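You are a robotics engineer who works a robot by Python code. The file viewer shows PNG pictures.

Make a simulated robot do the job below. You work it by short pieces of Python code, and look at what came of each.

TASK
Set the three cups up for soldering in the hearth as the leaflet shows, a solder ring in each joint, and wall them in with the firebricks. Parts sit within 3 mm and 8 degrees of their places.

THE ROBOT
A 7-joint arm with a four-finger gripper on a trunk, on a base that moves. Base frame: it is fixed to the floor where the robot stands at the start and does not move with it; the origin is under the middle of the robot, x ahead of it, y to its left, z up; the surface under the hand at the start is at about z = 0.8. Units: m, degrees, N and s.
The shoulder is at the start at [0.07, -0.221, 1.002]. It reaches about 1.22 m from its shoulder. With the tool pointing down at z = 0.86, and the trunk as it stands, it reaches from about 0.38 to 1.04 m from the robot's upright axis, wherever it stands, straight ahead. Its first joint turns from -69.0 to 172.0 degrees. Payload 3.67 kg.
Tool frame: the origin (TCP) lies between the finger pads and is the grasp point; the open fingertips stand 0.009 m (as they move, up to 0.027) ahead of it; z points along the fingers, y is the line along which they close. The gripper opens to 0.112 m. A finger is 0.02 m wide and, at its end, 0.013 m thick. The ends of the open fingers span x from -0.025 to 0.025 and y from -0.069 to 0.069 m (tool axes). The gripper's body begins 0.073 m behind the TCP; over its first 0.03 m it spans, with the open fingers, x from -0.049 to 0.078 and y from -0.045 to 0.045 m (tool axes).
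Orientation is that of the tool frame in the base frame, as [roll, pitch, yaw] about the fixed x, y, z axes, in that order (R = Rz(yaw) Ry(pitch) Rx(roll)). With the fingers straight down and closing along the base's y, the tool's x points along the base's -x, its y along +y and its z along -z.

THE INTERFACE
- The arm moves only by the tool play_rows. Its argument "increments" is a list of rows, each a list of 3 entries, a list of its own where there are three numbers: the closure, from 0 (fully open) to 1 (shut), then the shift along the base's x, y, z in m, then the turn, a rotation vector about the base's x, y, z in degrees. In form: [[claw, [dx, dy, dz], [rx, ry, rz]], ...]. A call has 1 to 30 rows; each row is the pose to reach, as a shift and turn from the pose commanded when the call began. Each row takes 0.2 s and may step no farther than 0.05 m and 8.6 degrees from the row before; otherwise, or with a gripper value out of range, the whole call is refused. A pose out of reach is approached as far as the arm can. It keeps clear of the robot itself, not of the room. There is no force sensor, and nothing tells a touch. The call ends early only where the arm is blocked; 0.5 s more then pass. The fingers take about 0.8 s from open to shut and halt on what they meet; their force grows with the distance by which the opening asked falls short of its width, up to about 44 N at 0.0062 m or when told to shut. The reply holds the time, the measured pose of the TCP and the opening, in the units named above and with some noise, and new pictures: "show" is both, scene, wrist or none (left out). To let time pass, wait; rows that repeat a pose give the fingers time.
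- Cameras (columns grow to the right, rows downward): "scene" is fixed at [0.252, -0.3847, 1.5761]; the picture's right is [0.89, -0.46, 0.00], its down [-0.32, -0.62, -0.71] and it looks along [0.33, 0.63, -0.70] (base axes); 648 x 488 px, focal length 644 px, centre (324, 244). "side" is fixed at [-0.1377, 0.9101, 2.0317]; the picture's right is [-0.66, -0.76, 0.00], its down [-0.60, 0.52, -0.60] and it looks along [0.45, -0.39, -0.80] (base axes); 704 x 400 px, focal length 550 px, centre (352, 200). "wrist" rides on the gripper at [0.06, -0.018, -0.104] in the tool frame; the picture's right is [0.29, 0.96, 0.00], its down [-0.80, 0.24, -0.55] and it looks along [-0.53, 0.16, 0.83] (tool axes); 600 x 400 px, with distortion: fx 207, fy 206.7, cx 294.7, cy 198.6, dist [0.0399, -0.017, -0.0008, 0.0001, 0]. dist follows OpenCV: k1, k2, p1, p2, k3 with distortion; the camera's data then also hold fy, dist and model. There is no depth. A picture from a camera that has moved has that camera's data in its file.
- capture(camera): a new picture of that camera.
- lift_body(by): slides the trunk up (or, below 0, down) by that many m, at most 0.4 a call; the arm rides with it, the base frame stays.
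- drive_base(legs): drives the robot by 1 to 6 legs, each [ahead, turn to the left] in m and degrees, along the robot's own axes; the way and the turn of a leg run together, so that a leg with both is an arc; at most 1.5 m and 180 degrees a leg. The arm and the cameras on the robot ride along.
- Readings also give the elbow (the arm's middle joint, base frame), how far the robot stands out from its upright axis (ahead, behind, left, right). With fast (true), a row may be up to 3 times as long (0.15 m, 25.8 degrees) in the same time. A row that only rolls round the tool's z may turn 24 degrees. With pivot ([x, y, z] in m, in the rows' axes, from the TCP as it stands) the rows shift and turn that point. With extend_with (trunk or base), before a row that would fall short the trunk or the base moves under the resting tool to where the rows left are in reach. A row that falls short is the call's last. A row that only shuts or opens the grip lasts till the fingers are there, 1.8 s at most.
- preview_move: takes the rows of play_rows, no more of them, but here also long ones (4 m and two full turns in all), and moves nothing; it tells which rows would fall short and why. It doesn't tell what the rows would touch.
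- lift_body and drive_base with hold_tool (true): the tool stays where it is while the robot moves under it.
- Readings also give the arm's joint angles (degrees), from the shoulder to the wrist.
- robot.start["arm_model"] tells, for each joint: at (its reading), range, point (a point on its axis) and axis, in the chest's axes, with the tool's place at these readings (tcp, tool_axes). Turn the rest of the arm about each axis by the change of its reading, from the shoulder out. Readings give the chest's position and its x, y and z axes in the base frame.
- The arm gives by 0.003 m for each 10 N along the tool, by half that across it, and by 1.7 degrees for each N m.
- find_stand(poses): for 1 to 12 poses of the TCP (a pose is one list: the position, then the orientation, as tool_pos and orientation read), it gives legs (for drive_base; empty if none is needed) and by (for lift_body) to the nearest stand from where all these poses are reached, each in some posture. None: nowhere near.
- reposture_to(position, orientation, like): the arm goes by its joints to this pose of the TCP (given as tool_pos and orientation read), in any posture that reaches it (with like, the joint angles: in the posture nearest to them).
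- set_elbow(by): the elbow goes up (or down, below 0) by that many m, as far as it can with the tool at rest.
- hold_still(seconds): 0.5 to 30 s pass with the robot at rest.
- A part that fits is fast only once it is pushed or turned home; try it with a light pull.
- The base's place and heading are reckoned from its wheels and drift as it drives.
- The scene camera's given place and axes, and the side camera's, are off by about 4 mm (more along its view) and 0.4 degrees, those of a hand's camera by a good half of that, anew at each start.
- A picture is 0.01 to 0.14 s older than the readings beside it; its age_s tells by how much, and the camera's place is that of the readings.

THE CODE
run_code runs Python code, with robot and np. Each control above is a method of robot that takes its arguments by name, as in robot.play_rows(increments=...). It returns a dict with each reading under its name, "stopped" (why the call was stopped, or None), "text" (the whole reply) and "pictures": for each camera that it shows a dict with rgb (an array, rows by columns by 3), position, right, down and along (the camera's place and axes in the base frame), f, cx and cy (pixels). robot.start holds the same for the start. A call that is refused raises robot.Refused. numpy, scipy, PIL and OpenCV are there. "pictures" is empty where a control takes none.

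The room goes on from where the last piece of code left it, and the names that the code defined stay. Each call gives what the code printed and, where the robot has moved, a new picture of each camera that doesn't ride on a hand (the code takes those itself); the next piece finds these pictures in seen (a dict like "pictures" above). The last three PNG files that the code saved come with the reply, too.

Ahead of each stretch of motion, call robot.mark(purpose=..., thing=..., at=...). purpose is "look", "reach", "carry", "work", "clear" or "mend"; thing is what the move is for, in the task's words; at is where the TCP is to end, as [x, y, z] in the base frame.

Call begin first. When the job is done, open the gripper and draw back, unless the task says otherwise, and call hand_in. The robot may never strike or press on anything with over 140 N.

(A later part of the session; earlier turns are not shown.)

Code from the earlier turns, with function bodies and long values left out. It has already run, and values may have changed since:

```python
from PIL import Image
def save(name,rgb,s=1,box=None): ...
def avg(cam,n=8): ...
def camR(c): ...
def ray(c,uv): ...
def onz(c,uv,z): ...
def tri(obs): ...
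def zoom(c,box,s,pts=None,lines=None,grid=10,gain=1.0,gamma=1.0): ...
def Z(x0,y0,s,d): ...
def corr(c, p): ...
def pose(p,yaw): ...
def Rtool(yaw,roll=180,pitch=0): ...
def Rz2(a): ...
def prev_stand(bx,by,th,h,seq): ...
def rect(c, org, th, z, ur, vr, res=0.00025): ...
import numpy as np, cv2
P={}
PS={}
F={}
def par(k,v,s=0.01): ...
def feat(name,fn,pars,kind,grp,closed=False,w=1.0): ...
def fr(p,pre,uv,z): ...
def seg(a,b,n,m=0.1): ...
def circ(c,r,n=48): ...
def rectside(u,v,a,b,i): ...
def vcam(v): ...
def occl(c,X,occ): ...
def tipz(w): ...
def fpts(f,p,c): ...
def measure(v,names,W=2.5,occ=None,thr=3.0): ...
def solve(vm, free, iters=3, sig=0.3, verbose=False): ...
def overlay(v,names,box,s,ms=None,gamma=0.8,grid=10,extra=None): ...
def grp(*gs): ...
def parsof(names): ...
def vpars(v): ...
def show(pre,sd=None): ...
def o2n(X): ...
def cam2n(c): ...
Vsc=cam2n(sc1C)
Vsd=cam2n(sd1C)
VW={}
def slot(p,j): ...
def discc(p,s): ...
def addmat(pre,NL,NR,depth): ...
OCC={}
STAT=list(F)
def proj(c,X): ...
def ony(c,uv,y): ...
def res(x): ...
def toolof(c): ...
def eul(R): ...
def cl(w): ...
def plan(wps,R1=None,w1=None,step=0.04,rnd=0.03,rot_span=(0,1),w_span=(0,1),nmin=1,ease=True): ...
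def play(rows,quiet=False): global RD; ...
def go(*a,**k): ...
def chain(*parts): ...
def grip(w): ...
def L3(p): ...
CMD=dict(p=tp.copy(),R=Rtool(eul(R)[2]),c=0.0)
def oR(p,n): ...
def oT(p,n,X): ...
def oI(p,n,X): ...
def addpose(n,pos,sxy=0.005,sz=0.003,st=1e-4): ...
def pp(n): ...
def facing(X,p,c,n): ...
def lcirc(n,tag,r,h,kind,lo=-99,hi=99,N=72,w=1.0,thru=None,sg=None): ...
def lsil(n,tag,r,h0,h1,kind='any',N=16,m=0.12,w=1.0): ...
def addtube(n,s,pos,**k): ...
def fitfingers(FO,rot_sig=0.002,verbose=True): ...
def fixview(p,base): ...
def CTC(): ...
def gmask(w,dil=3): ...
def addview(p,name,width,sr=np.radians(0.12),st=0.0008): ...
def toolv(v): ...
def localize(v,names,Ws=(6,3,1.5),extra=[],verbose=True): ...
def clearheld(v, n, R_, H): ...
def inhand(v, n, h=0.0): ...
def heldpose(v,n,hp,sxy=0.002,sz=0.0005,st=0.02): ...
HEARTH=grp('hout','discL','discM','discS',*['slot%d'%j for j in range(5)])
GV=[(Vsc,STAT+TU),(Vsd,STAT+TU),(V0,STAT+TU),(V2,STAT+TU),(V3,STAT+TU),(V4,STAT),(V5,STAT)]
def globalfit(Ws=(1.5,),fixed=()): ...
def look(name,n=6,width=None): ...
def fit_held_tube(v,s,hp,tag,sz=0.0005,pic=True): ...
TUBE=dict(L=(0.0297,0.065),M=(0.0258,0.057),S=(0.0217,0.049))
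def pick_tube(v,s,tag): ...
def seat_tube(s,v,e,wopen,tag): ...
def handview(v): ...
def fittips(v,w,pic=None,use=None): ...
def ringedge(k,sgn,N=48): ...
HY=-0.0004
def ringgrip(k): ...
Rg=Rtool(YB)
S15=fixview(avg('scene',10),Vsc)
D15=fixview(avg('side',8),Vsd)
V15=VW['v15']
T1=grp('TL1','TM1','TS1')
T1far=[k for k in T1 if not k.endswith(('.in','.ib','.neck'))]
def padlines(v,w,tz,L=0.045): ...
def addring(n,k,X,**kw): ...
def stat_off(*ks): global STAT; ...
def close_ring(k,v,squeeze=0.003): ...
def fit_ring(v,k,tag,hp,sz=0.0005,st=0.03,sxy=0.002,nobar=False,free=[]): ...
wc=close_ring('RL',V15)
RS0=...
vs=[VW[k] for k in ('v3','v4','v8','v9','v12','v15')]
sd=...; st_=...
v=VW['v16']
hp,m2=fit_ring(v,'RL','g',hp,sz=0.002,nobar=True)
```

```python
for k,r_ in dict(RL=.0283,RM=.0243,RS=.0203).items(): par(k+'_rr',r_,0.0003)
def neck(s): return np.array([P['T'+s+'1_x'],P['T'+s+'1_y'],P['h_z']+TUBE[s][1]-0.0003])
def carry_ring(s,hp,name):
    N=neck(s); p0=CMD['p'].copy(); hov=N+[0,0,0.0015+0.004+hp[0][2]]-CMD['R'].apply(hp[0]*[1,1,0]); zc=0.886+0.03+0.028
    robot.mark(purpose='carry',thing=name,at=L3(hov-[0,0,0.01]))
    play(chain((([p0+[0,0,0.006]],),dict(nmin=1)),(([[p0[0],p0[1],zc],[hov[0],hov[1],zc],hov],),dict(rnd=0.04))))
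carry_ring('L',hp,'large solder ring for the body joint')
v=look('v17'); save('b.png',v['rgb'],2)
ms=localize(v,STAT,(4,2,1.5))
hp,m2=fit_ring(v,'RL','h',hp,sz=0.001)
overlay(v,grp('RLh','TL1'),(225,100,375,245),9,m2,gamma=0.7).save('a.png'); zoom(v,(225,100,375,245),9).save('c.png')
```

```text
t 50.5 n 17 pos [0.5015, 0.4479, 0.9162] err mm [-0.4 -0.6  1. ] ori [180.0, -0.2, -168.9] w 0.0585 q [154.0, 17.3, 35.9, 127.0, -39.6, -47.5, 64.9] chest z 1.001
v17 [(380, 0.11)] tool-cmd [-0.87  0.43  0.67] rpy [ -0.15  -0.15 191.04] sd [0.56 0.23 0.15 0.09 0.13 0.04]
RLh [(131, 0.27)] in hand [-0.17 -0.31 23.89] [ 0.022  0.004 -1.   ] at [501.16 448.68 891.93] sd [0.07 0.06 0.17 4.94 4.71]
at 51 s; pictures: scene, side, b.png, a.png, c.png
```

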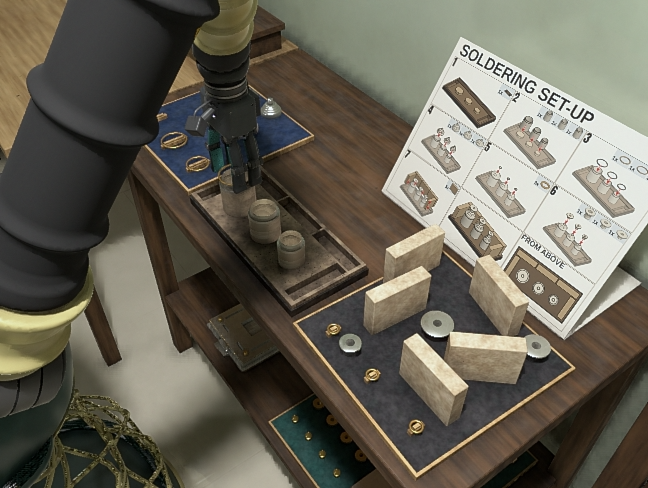

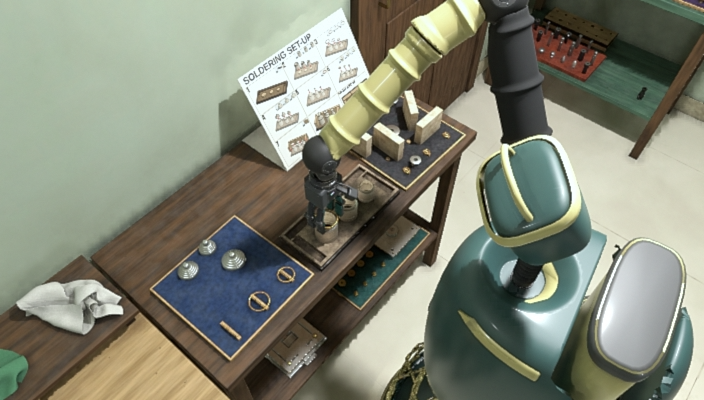

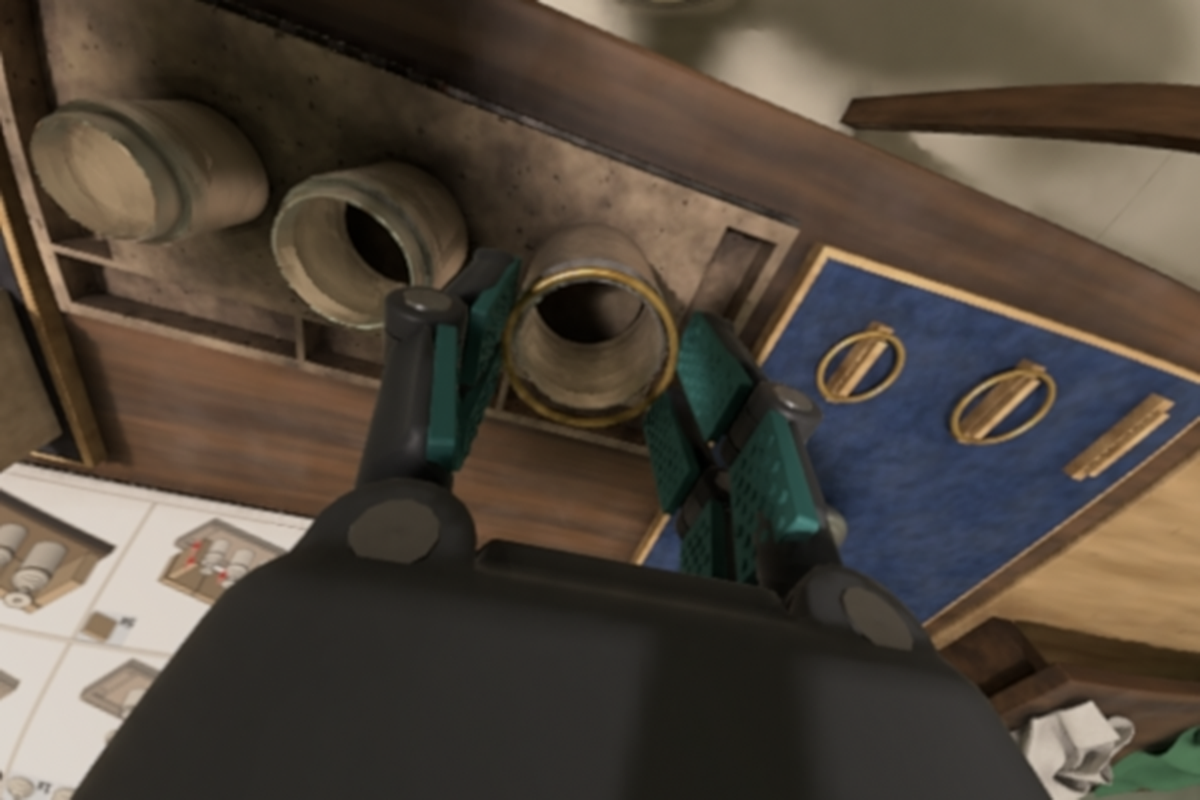

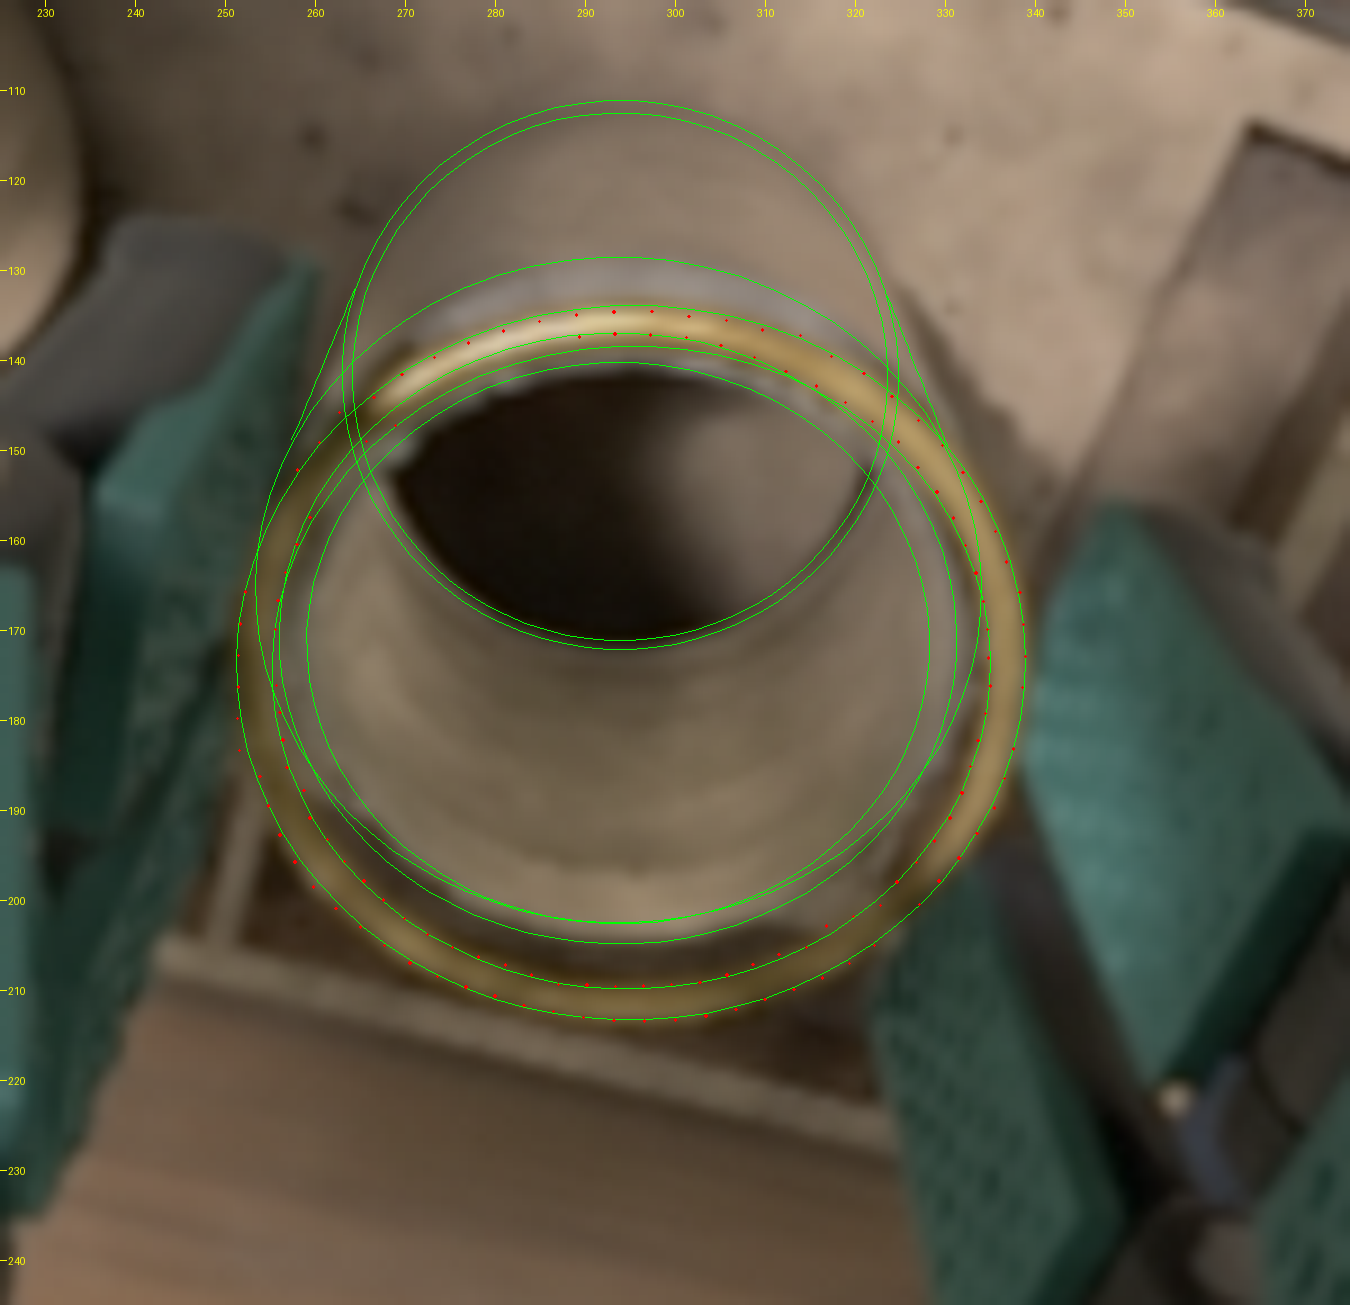

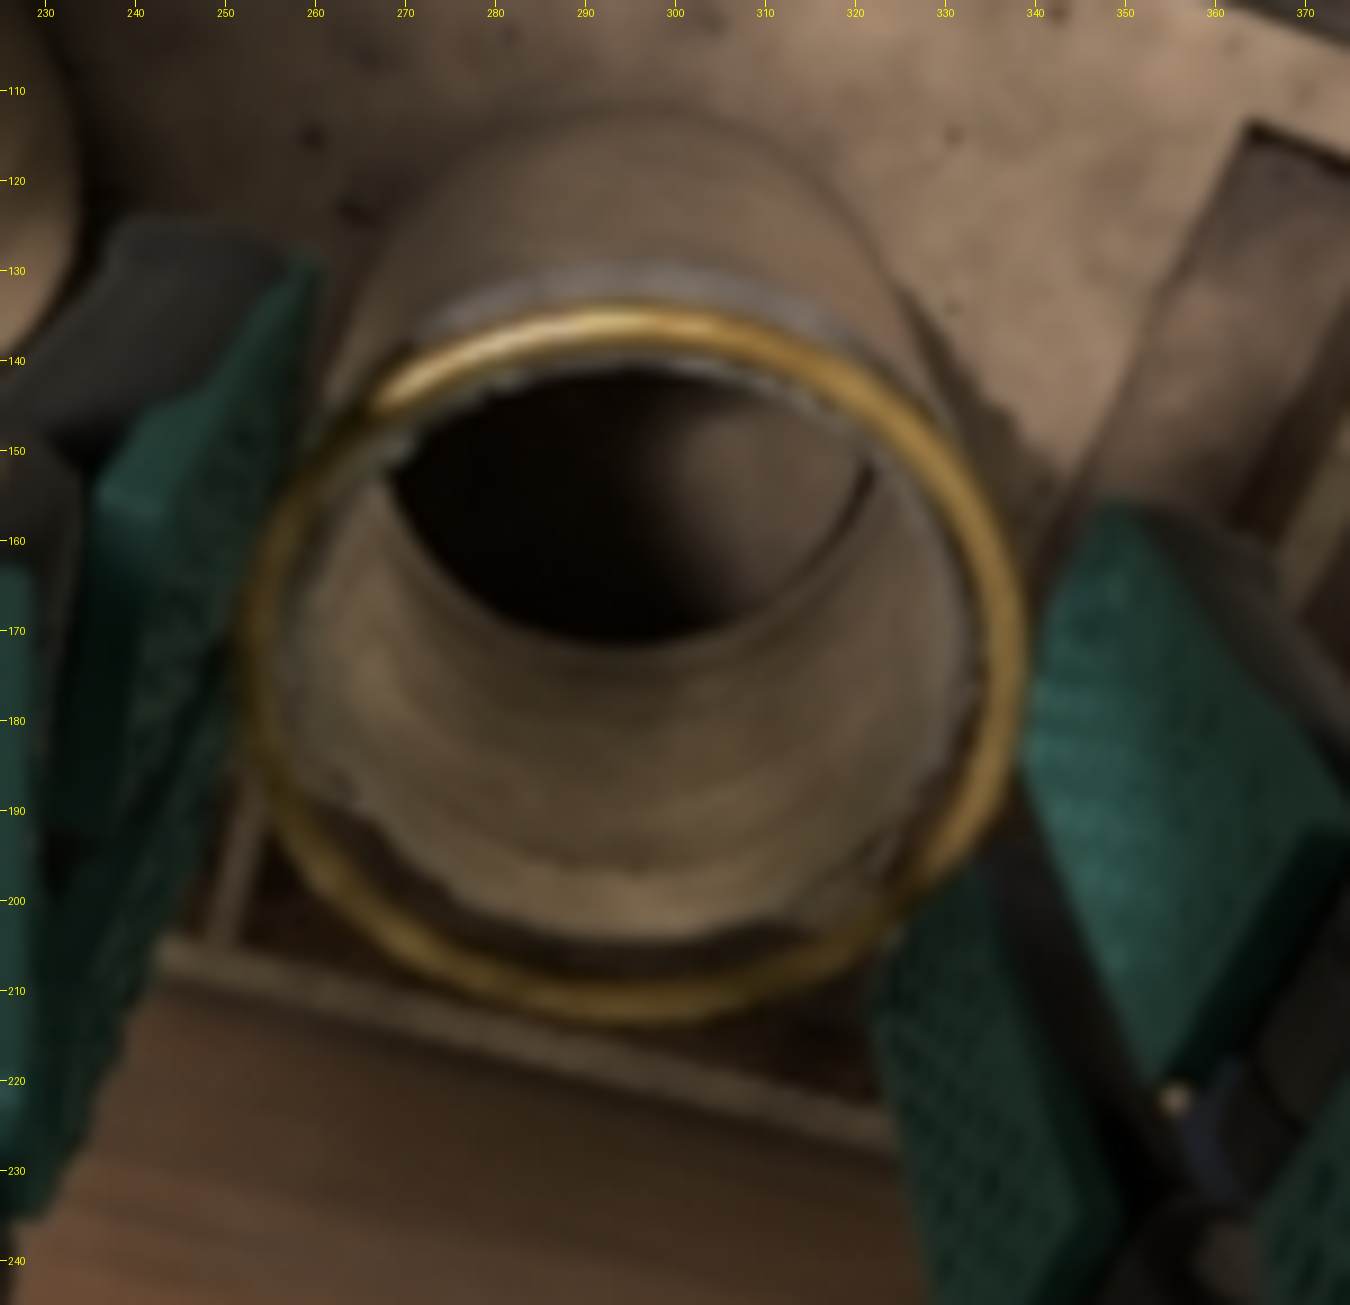

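```python
def ringmask(v,n,k,extra=1.0):
    c,_=vcam(v); m=np.zeros((400,600),'uint8'); uv=proj(c,oT(P,n,circ([0,0,0],P[k+'_rr'],72)))-0.5
    cv2.polylines(m,[np.int32(uv*16)],True,1,int(round(5+2*extra)),shift=4); return m>0
V17=VW['v17']; V17['mask']=gmask(V17['width'],2)|ringmask(V17,'RLh','RL')
def tf(*ss): return [k for s in ss for k in grp('T'+s+'1') if not k.endswith('.ib')]
for s in 'LMS':
    n='T'+s+'1'
    for q in ('ax','ay'): par(n+'_'+q,0,1e-4)
    par(n+'_z',P['h_z'],0.0001); PS[n+'_x']=(P[n+'_x'],0.003); PS[n+'_y']=(P[n+'_y'],0.003)
for k,s in (('v7','L'),('v11','M'),('v14','S')):
    v=VW[k]; v['occ'].pop('held',None); v['occ']['T'+s+'1']=OCC['T'+s+'1']; v['mask']=gmask(v['width'],2)
    GV.append((v,STAT+tf(s)))
GV.append((V17,STAT+tf('L','M','S')))
GV.append((S15,T1far+HEARTH)); 
sd=globalfit((2,1.5,1.2))
show('sT',sd); show('h',sd)
for s in 'LMS': print(s,(np.array([P['T'+s+'1_x'],P['T'+s+'1_y']])-discc(P,s)[:2])*1000, P['T'+s+'1_z'])
for v,n in GV:
    if 'cmd' in v: t,R=toolv(v); print(v['id'],'tool-cmd',((t-v['cmd']['p'])*1000).round(2),eul(R).round(2))
print(CTC()['position'])
hp,m2=fit_ring(V17,'RL','h',hp,sz=0.001)
print('ring - neck',(np.array([P['RLh_x']-P['TL1_x'],P['RLh_y']-P['TL1_y'],P['RLh_z']-P['TL1_z']-P['sTL_H']]))*1000)
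ms=measure(V17,tf('L','M','S'),1.2); overlay(V17,tf('L','M','S'),(5,35,350,225),4,ms,gamma=0.7).save('a.png')
```

```text
[(1522, 0.08), (1561, 0.15), (1197, 0.15), (993, 0.16), (309, 0.09), (103, 0.08), (199, 0.1), (582, 0.1), (172, 0.11), (182, 0.1), (145, 0.08), (310, 0.14), (295, 0.11), (314, 0.13), (665, 0.13), (549, 0.08)]
sTL_R=29.79(0.06)  sTL_Ri=24.51(0.04)  sTL_Rn=26.35(0.06)  sTL_Rb=28.83(0.13)  sTL_H=64.76(0.21)  sTL_Hs=55.93(0.40)  sTM_R=25.78(0.05)  sTM_Ri=20.50(0.03)  sTM_Rn=22.14(0.05)  sTM_Rb=24.90(0.13)  sTM_H=57.03(0.17)  sTM_Hs=47.93(0.34)  sTS_R=21.72(0.04)  sTS_Ri=16.56(0.03)  sTS_Rn=18.22(0.07)  sTS_Rb=20.70(0.08)  sTS_H=48.63(0.17)  sTS_Hs=39.82(0.30)
he0=1.84(0.63)  he1=0.42(0.87)  he2=-3.09(1.13)  he3=-0.63(0.36)  he4=-3.39(0.30)  he5=-1.87(0.35)  h_x=533.84(0.41)  h_y=372.62(0.36)  h_th=9.65(0.07)  h_z=820.36(0.14)  h_a=72.36(0.09)  h_b=162.01(0.19)  h_ub=53.34(0.07)  h_pv=104.94(0.12)  h_sl=50.66(0.06)  h_sw=12.75(0.02)  h_us=-13.52(0.05)  h_vs=142.86(0.16)  h_du=-18.54(0.05)  h_dvL=79.62(0.14)  h_dvM=-5.07(0.07)  h_dvS=-82.05(0.11)  h_drL=25.80(0.07)  h_drM=21.79(0.04)  h_drS=17.74(0.03)  h_dh=8.80(0.10)
L [-0.2398  0.9217] 0.8202476936795632
M [-0.3934  0.2852] 0.8202363344929315
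S [ 0.0094 -0.4597] 0.8202512411953028
v3 tool-cmd [ 0.48 -0.5   0.48] [  0.12   0.21 279.73]
v4 tool-cmd [1.73 0.06 0.99] [  0.11   0.16 279.79]
v5 tool-cmd [ 0.71 -0.78 -1.33] [  0.03   0.15 279.85]
v8 tool-cmd [-0.4   0.16 -0.02] [ -0.02   0.04 279.83]
v10 tool-cmd [ 0.13  0.03 -0.81] [ -0.    0.1 279.8]
v13 tool-cmd [ 0.3  -0.08 -0.24] [ -0.08   0.04 279.87]
v15 tool-cmd [-0.48  0.67 -0.59] [ -0.11  -0.13 191.04]
v7 tool-cmd [0.52 0.12 0.9 ] [  0.15   0.14 279.89]
v11 tool-cmd [-0.62  0.52  0.94] [  0.02   0.11 279.89]
v14 tool-cmd [ 0.09 -0.09  1.44] [ -0.16   0.09 279.87]
v17 tool-cmd [-0.52  0.03  0.57] [ -0.16  -0.24 191.05]
[ 0.0638 -0.0197 -0.1015]
RLh [(124, 0.22)] in hand [ 0.02 -0.14 23.42] [ 0.009  0.008 -1.   ] at [501.25 448.41 892.31] sd [0.07 0.05 0.17 4.58 4.49]
ring - neck [-0.7258 -0.5054  7.2981]
at 51 s; pictures: a.png
```

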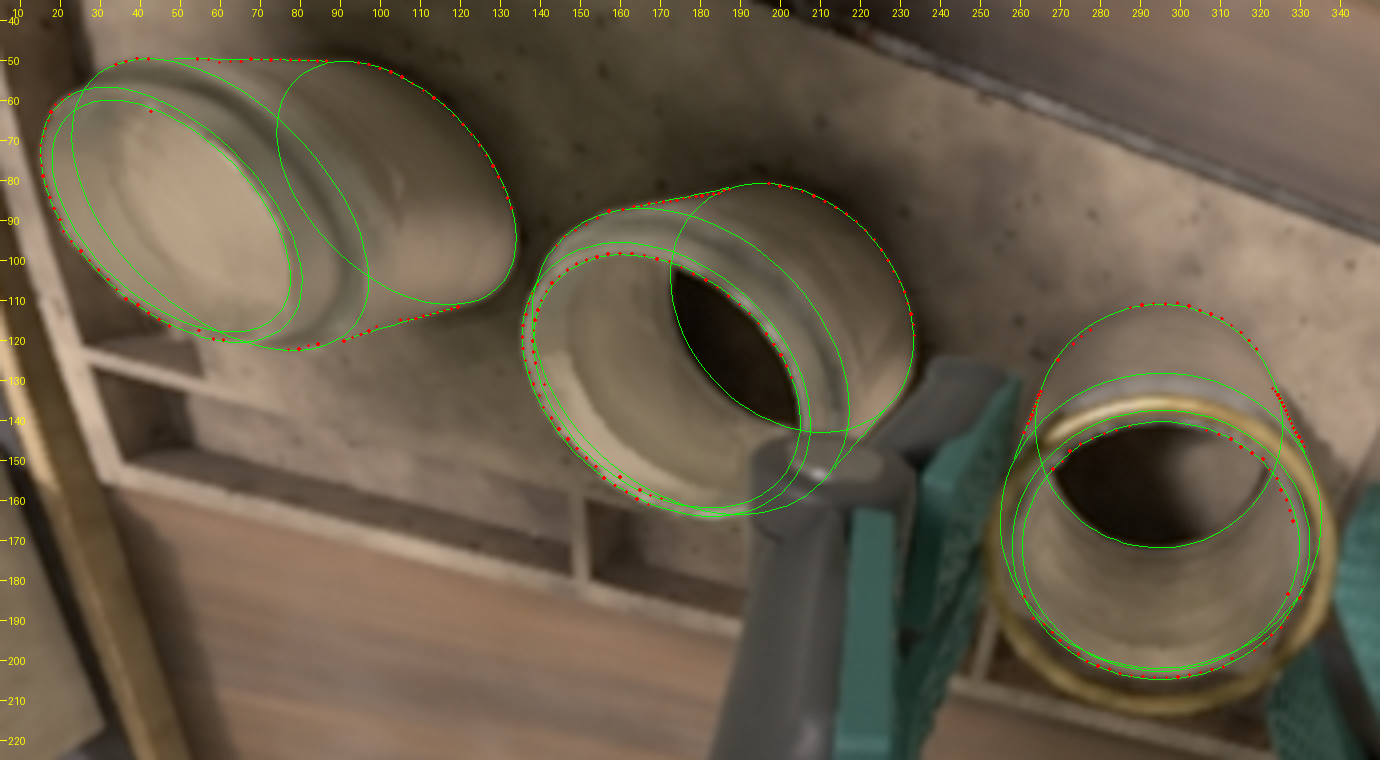

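```python
def ring_rel(v,s,hp,tag,pic=True):
    k='R'+s; n='T'+s+'1'
    t,R=toolv(v); addring(k+tag,k,t+R@hp[0]); heldpose(v,k+tag,hp)
    v['mask']=gmask(v['width'],2)|ringmask(v,k+tag,k)
    ms=localize(v,STAT+TFA,(3,2,1.2))
    h,m2=fit_ring(v,k,tag,hp,sz=0.0004)
    e=np.array([P[k+tag+'_x']-P[n+'_x'],P[k+tag+'_y']-P[n+'_y'],P[k+tag+'_z']-P[n+'_z']-P['sT'+s+'_H']]); print('ring - neck top',(e*1000).round(2))
    if pic:
        ms.update(m2); a=overlay(v,grp(k+tag)+[n+'.in',n+'.neck',n+'.sh'],(235,110,355,230),7,ms,gamma=0.7); b=zoom(v,(235,110,355,230),7,gamma=0.8)
        im=Image.new('RGB',(a.width*2,a.height)); im.paste(a,(0,0)); im.paste(b,(a.width,0)); im.save('a.png')
    return h,e
TFA=tf('L','M','S')
hp=(np.array([-0.0001,-0.0002,0.0237]),hp[1])
go([CMD['p']+[0.0006,0.0005,-0.0058]],nmin=2,ease=False)
v=look('v18'); hp,e=ring_rel(v,'L',hp,'e')
```

```text
t 51.2 n 2 pos [0.503, 0.4479, 0.9099] err mm [ 0.5 -1.1  0.5] ori [179.9, -0.2, -168.9] w 0.0585 q [153.7, 16.9, 35.7, 127.1, -39.8, -46.8, 65.1] chest z 1.001
v18 [(609, 0.13)] tool-cmd [-0.84  0.81  1.58] rpy [ -0.18  -0.2  191.04] sd [0.34 0.16 0.13 0.05 0.07 0.03]
RLe [(126, 0.21)] in hand [-0.14 -0.05 23.46] [ 0.017  0.018 -1.   ] at [501.68 449.82 887.47] sd [0.06 0.06 0.17 4.38 4.25]
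ring - neck top [-0.29  0.9   2.46]
at 51 s; pictures: scene, side, a.png
```

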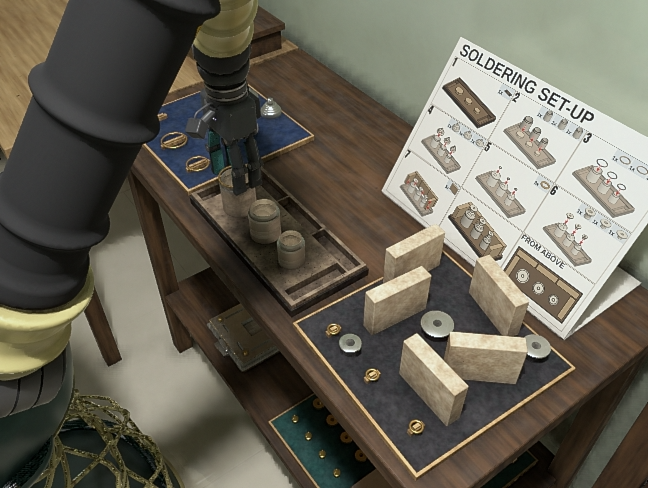

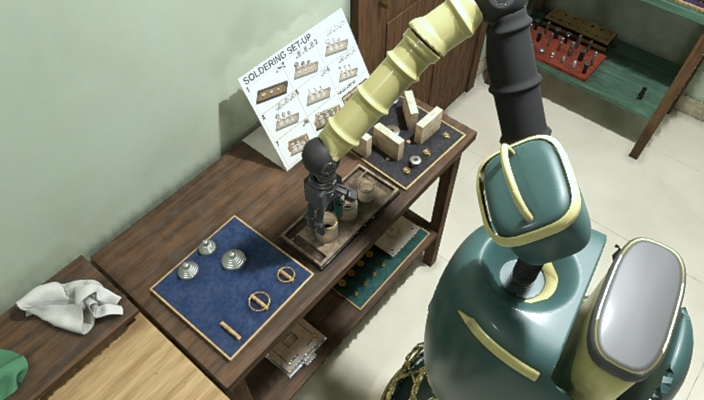

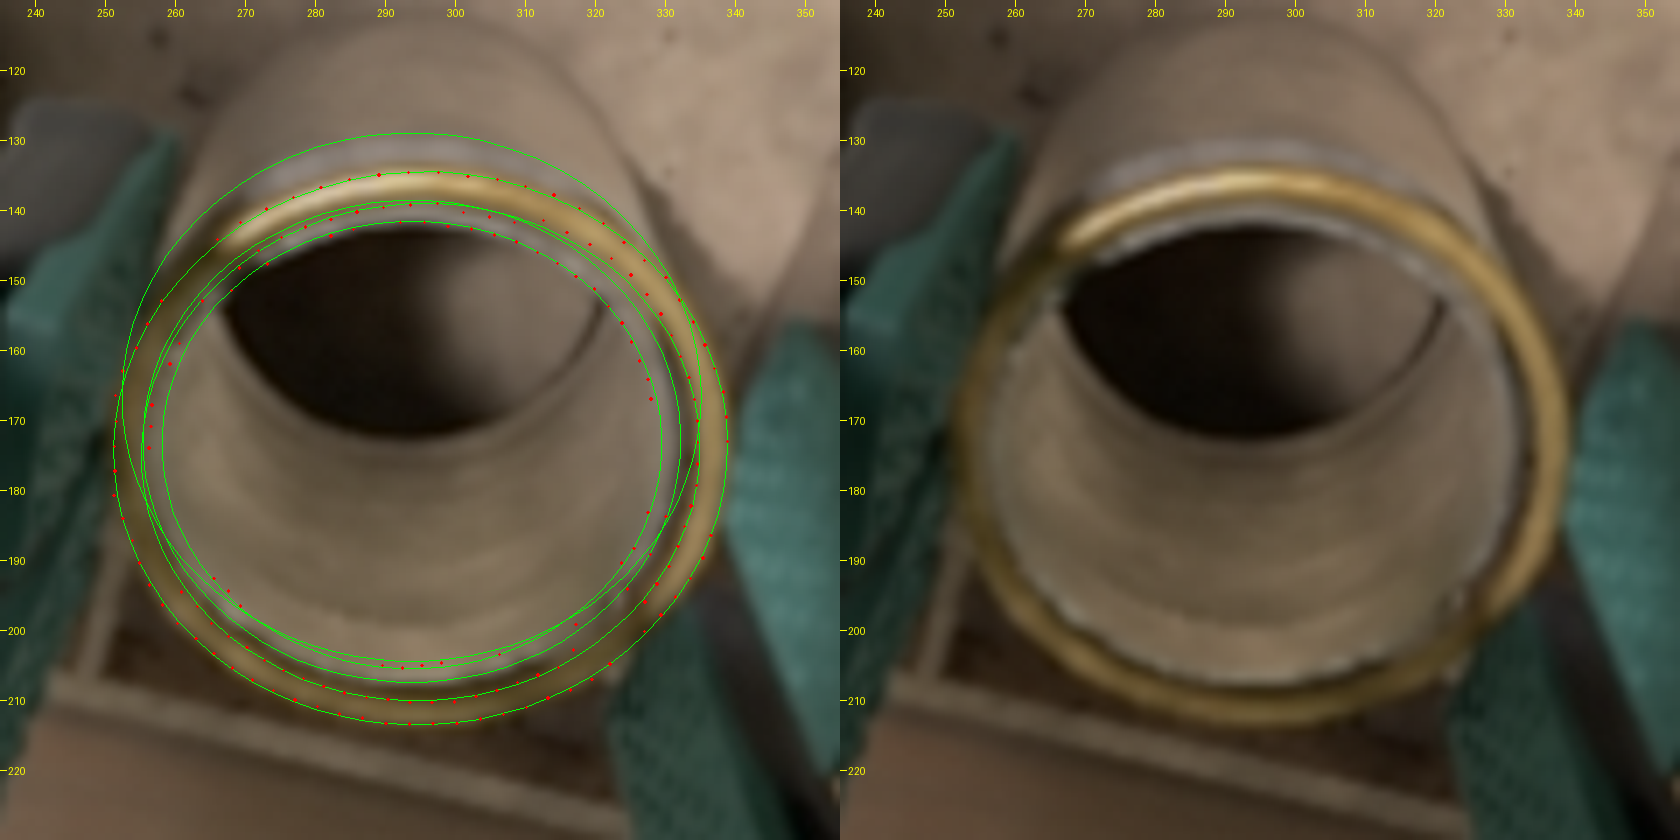

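```python
p0=CMD['p'].copy(); a=p0+[0.0003,-0.0008,-0.0012]; b=a+[0,0,-0.0051]
play([(CMD['c'],a,CMD['R']),(CMD['c'],(a+b)/2,CMD['R']),(CMD['c'],b,CMD['R'])])
v=look('v19'); hp,e=ring_rel(v,'L',hp,'d')
```

```text
t 52.1 n 3 pos [0.503, 0.4478, 0.9054] err mm [ 0.2 -0.4  2.3] ori [179.8, -0.2, -168.9] w 0.0585 q [153.3, 16.7, 35.2, 127.2, -40.1, -46.0, 65.0] chest z 1.0012
v19 [(582, 0.13)] tool-cmd [-0.04  0.95  2.67] rpy [ -0.27  -0.17 191.03] sd [0.33 0.16 0.13 0.05 0.07 0.03]
RLd [(125, 0.33)] in hand [-0.02 -0.22 22.82] [ 0.005 -0.013 -1.   ] at [502.71 449.01 882.89] sd [0.07 0.06 0.18 4.42 4.7 ]
ring - neck top [ 0.73  0.09 -2.11]
at 52 s; pictures: scene, side, a.png
```

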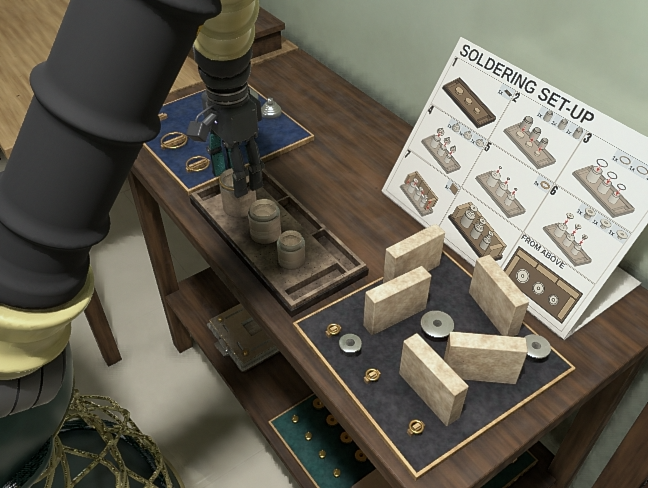

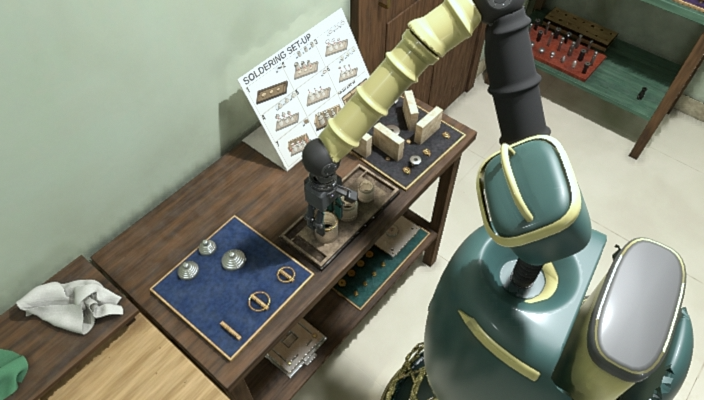

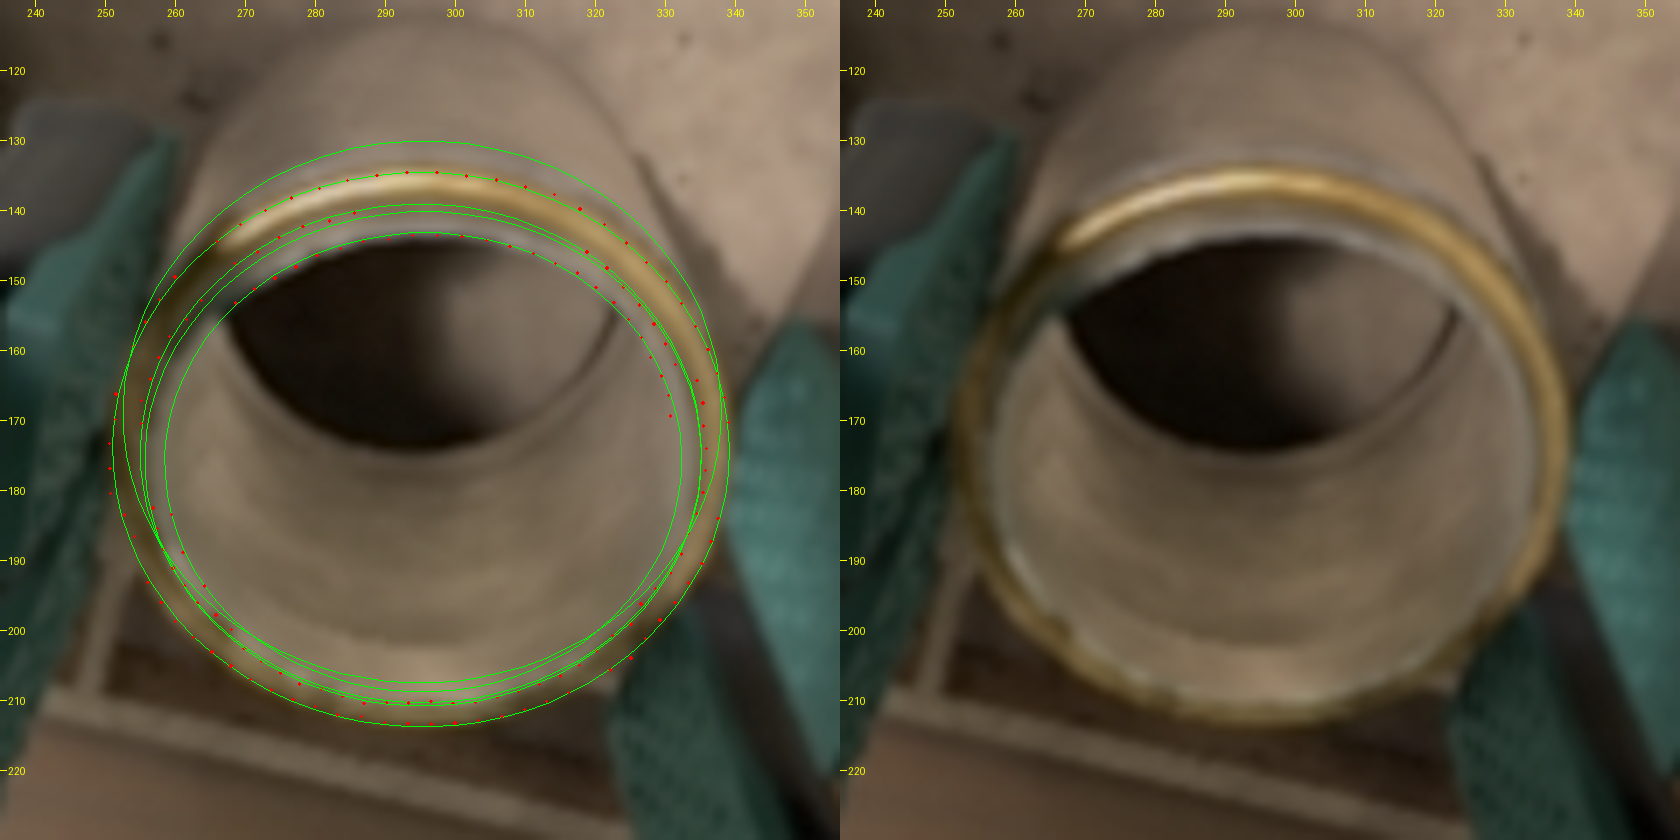

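```python
robot.mark(purpose='clear',thing='large solder ring for the body joint',at=L3(CMD['p']+[0,0,0.04]))
grip(0.066)
v=look('v20'); t,R=toolv(v)
def ring_seated(v,s,tag):
    k='R'+s; n='T'+s+'1'; localize(v,STAT+[f for f in TFA if not f.startswith(n)],(3,2,1.2)); t,R=toolv(v)
    X=np.array([P[n+'_x'],P[n+'_y'],P['h_z']+P['sT'+s+'_Hs']+0.002]); nm=k+tag; addring(nm,k,X,sxy=0.002,sz=0.003,st=0.03)
    for f in grp(nm): F[f]['vis']=lambda X,p,c:facing(X,p,c,nm)>-0.2
    vh=dict(v); vh['occ']={}; vh['mask']=gmask(v['width'],0)
    for W in (2,1.5,1.2):
        m2=measure(vh,[nm+'.o'],W); sd,stats=solve([(vh,m2)],pp(nm))
    print(nm,stats,'rel. body',np.round([(P[nm+'_x']-P[n+'_x'])*1e3,(P[nm+'_y']-P[n+'_y'])*1e3,(P[nm+'_z']-P['h_z']-P['sT'+s+'_H'])*1e3],2),'tilt',np.degrees([P[nm+'_ax'],P[nm+'_ay']]).round(1))
    a=overlay(v,grp(nm)+[n+'.in',n+'.sh'],(235,110,355,230),7,m2,gamma=0.7); b=zoom(v,(235,110,355,230),7,gamma=0.8)
    im=Image.new('RGB',(a.width*2,a.height)); im.paste(a,(0,0)); im.paste(b,(a.width,0)); im.save('a.png')
ring_seated(v,'L','1')
S=fixview(avg('scene',6),Vsc); overlay(S,[],(205,135,285,225),11).save('b.png')
```

```text
t 52.7 n 1 pos [0.5035, 0.4483, 0.9025] err mm [ 0.7  0.1 -0.6] ori [179.8, 0.1, -168.9] w 0.0654 q [153.4, 16.4, 35.0, 127.5, -40.4, -45.5, 65.4] chest z 1.0009
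v20 [(499, 0.11)] tool-cmd [0.38 0.66 0.05] rpy [ -0.22   0.09 191.02] sd [0.36 0.17 0.14 0.06 0.07 0.03]
RL1 [(33, 0.08)] rel. body [ 0.4  -0.18 -5.65] tilt [-1.2 -0. ]
at 53 s; pictures: scene, side, a.png, b.png
```

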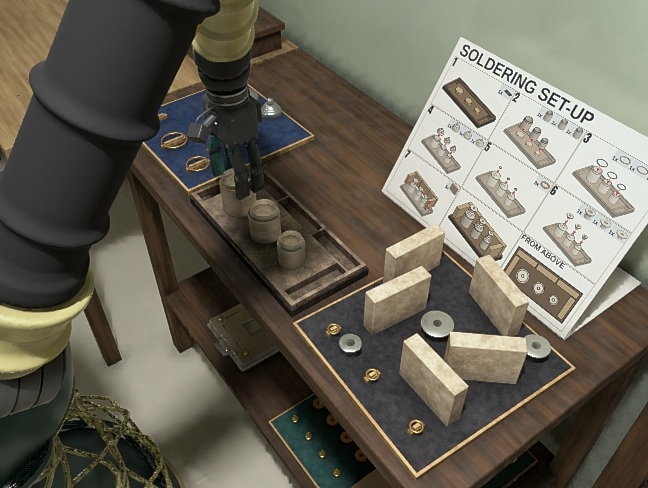

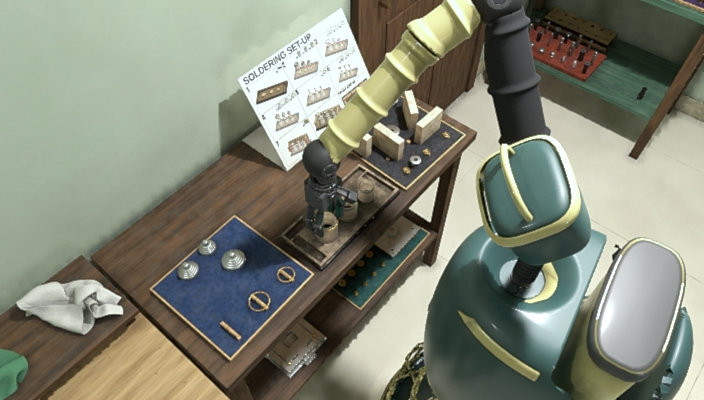

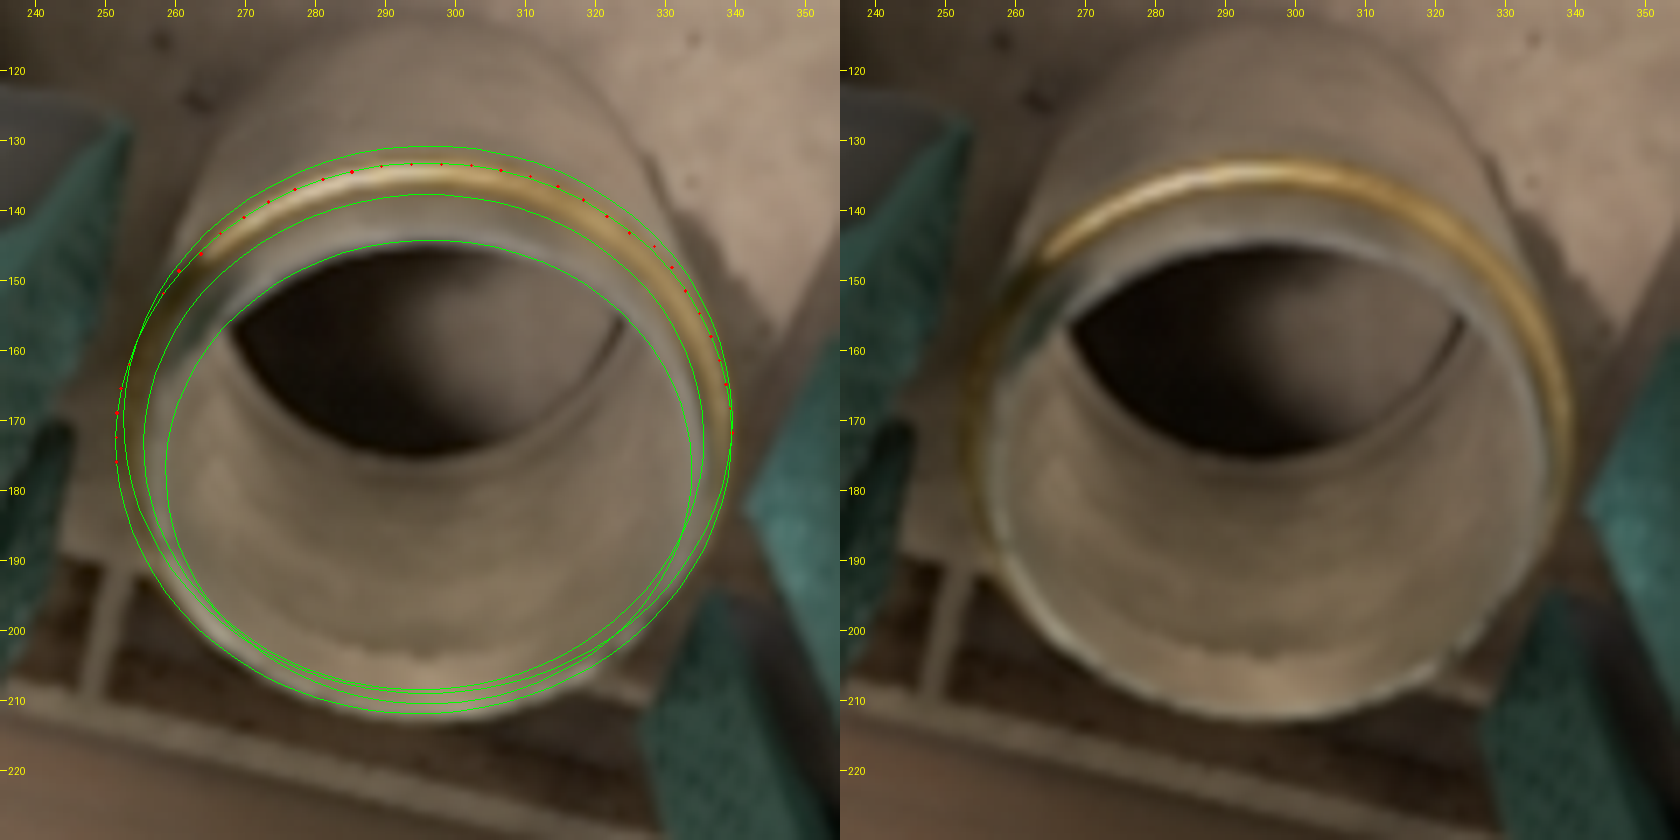

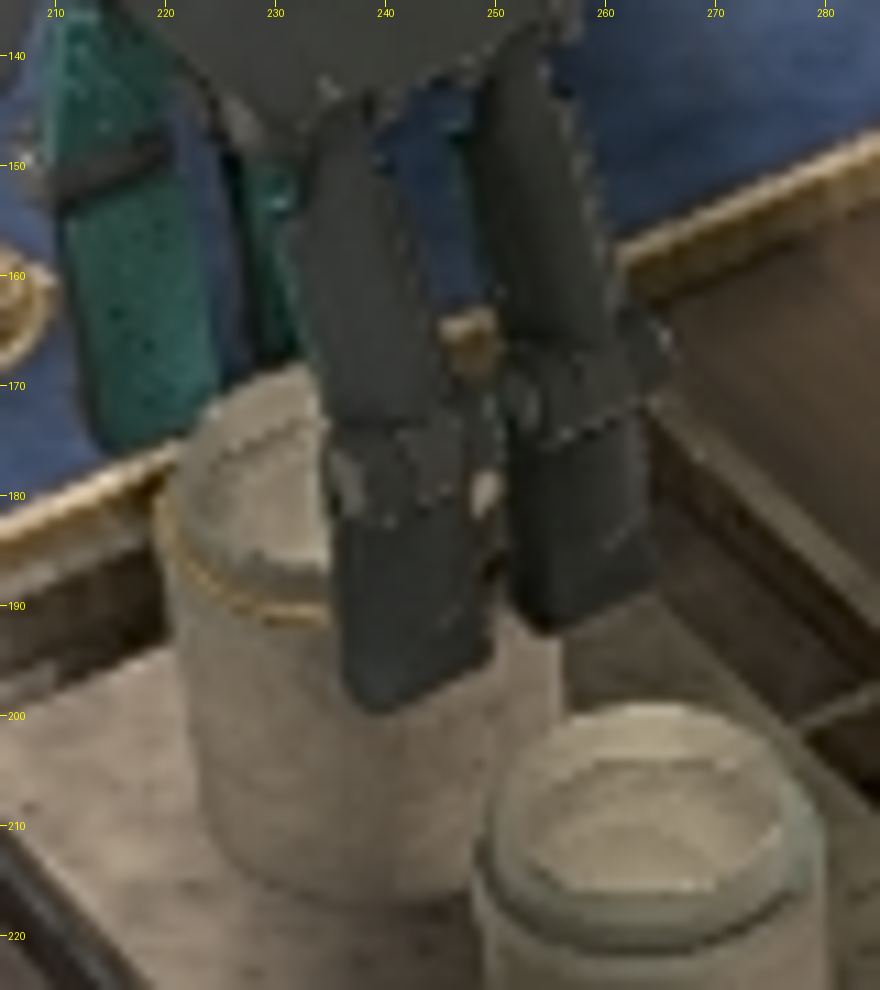

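```python
for k in ('RM','RS'): P[k+'_r']=P[k+'_r']
def ringgrip(k):
    ro=P[k+'_rr']+0.0015; wc=2*np.sqrt(ro**2-0.005**2)-0.0003; return wc,0.8182-0.0037+tipz(wc)
def reach_ring(k,name,tag,bias=(-0.0005,0.0007,-0.0005)):
    wc,zt=ringgrip(k); tgt=np.array([P[k+'_x'],P[k+'_y'],zt])-Rg.apply([0,HY,0])-bias; p0=CMD['p'].copy()
    robot.mark(purpose='reach',thing=name,at=L3(tgt))
    go([[p0[0],p0[1],0.945],[tgt[0],tgt[1],0.935],tgt],Rg,wc+0.014,rnd=0.03,w_span=(0.15,0.6))
    v=look(tag); ms=localize(v,STAT,(4,2,1.5)); t,R=toolv(v); print('ring in hand',(R.T@([P[k+'_x'],P[k+'_y'],0.8182]-t))*1000)
    overlay(v,STAT,(190,70,410,280),5,ms,gamma=0.7).save('b.png'); return v
v=reach_ring('RM','middle solder ring for the body joint','v21')
t,R=toolv(v); assert np.abs((R.T@([P['RM_x'],P['RM_y'],0.8182]-t))[:2]).max()<0.003
wc=close_ring('RM',v)
v=look('v22'); localize(v,STAT,(4,2,1.5)); t,R=toolv(v)
hp,m2=fit_ring(v,'RM','g',(np.array([0,HY,t[2]-0.8181]),np.array([0,0,-1.])),sz=0.0003,nobar=True)
overlay(v,grp('RMg'),(225,115,375,245),7,m2,gamma=0.7).save('a.png')
```

```text
t 55.7 n 13 pos [0.4556, 0.6961, 0.8434] err mm [-1.2  2.   0. ] ori [179.9, 0.0, -168.9] w 0.0644 q [141.5, -8.0, 46.4, 107.3, -32.4, -44.3, 74.0] chest z 1.0009
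v21 [(208, 0.09)] tool-cmd [-2.66  2.14 -0.2 ] rpy [  0.01  -0.03 191.04] sd [0.62 0.33 0.24 0.08 0.1  0.04]
ring in hand [-1.8516 -2.2268 24.9537]
correction [ 2.1565 -1.4434 -0.2973]
t 56.5 n 2 pos [0.458, 0.6927, 0.8429] err mm [-1.   0.  -0.2] ori [179.9, 0.0, -168.9] w 0.0504 q [141.5, -7.7, 46.1, 107.3, -32.5, -44.2, 73.7] chest z 1.0009
v22 [(191, 0.09)] tool-cmd [-1.13  1.09  0.45] rpy [ -0.04   0.02 191.04] sd [0.65 0.34 0.24 0.09 0.11 0.04]
RMg [(103, 0.22)] in hand [ 0.13 -0.27 25.27] [ 0.02   0.024 -1.   ] at [457.77 693.52 818.24] sd [0.07 0.05 0.17 5.19 6.32]
at 57 s; pictures: scene, side, b.png, a.png
```

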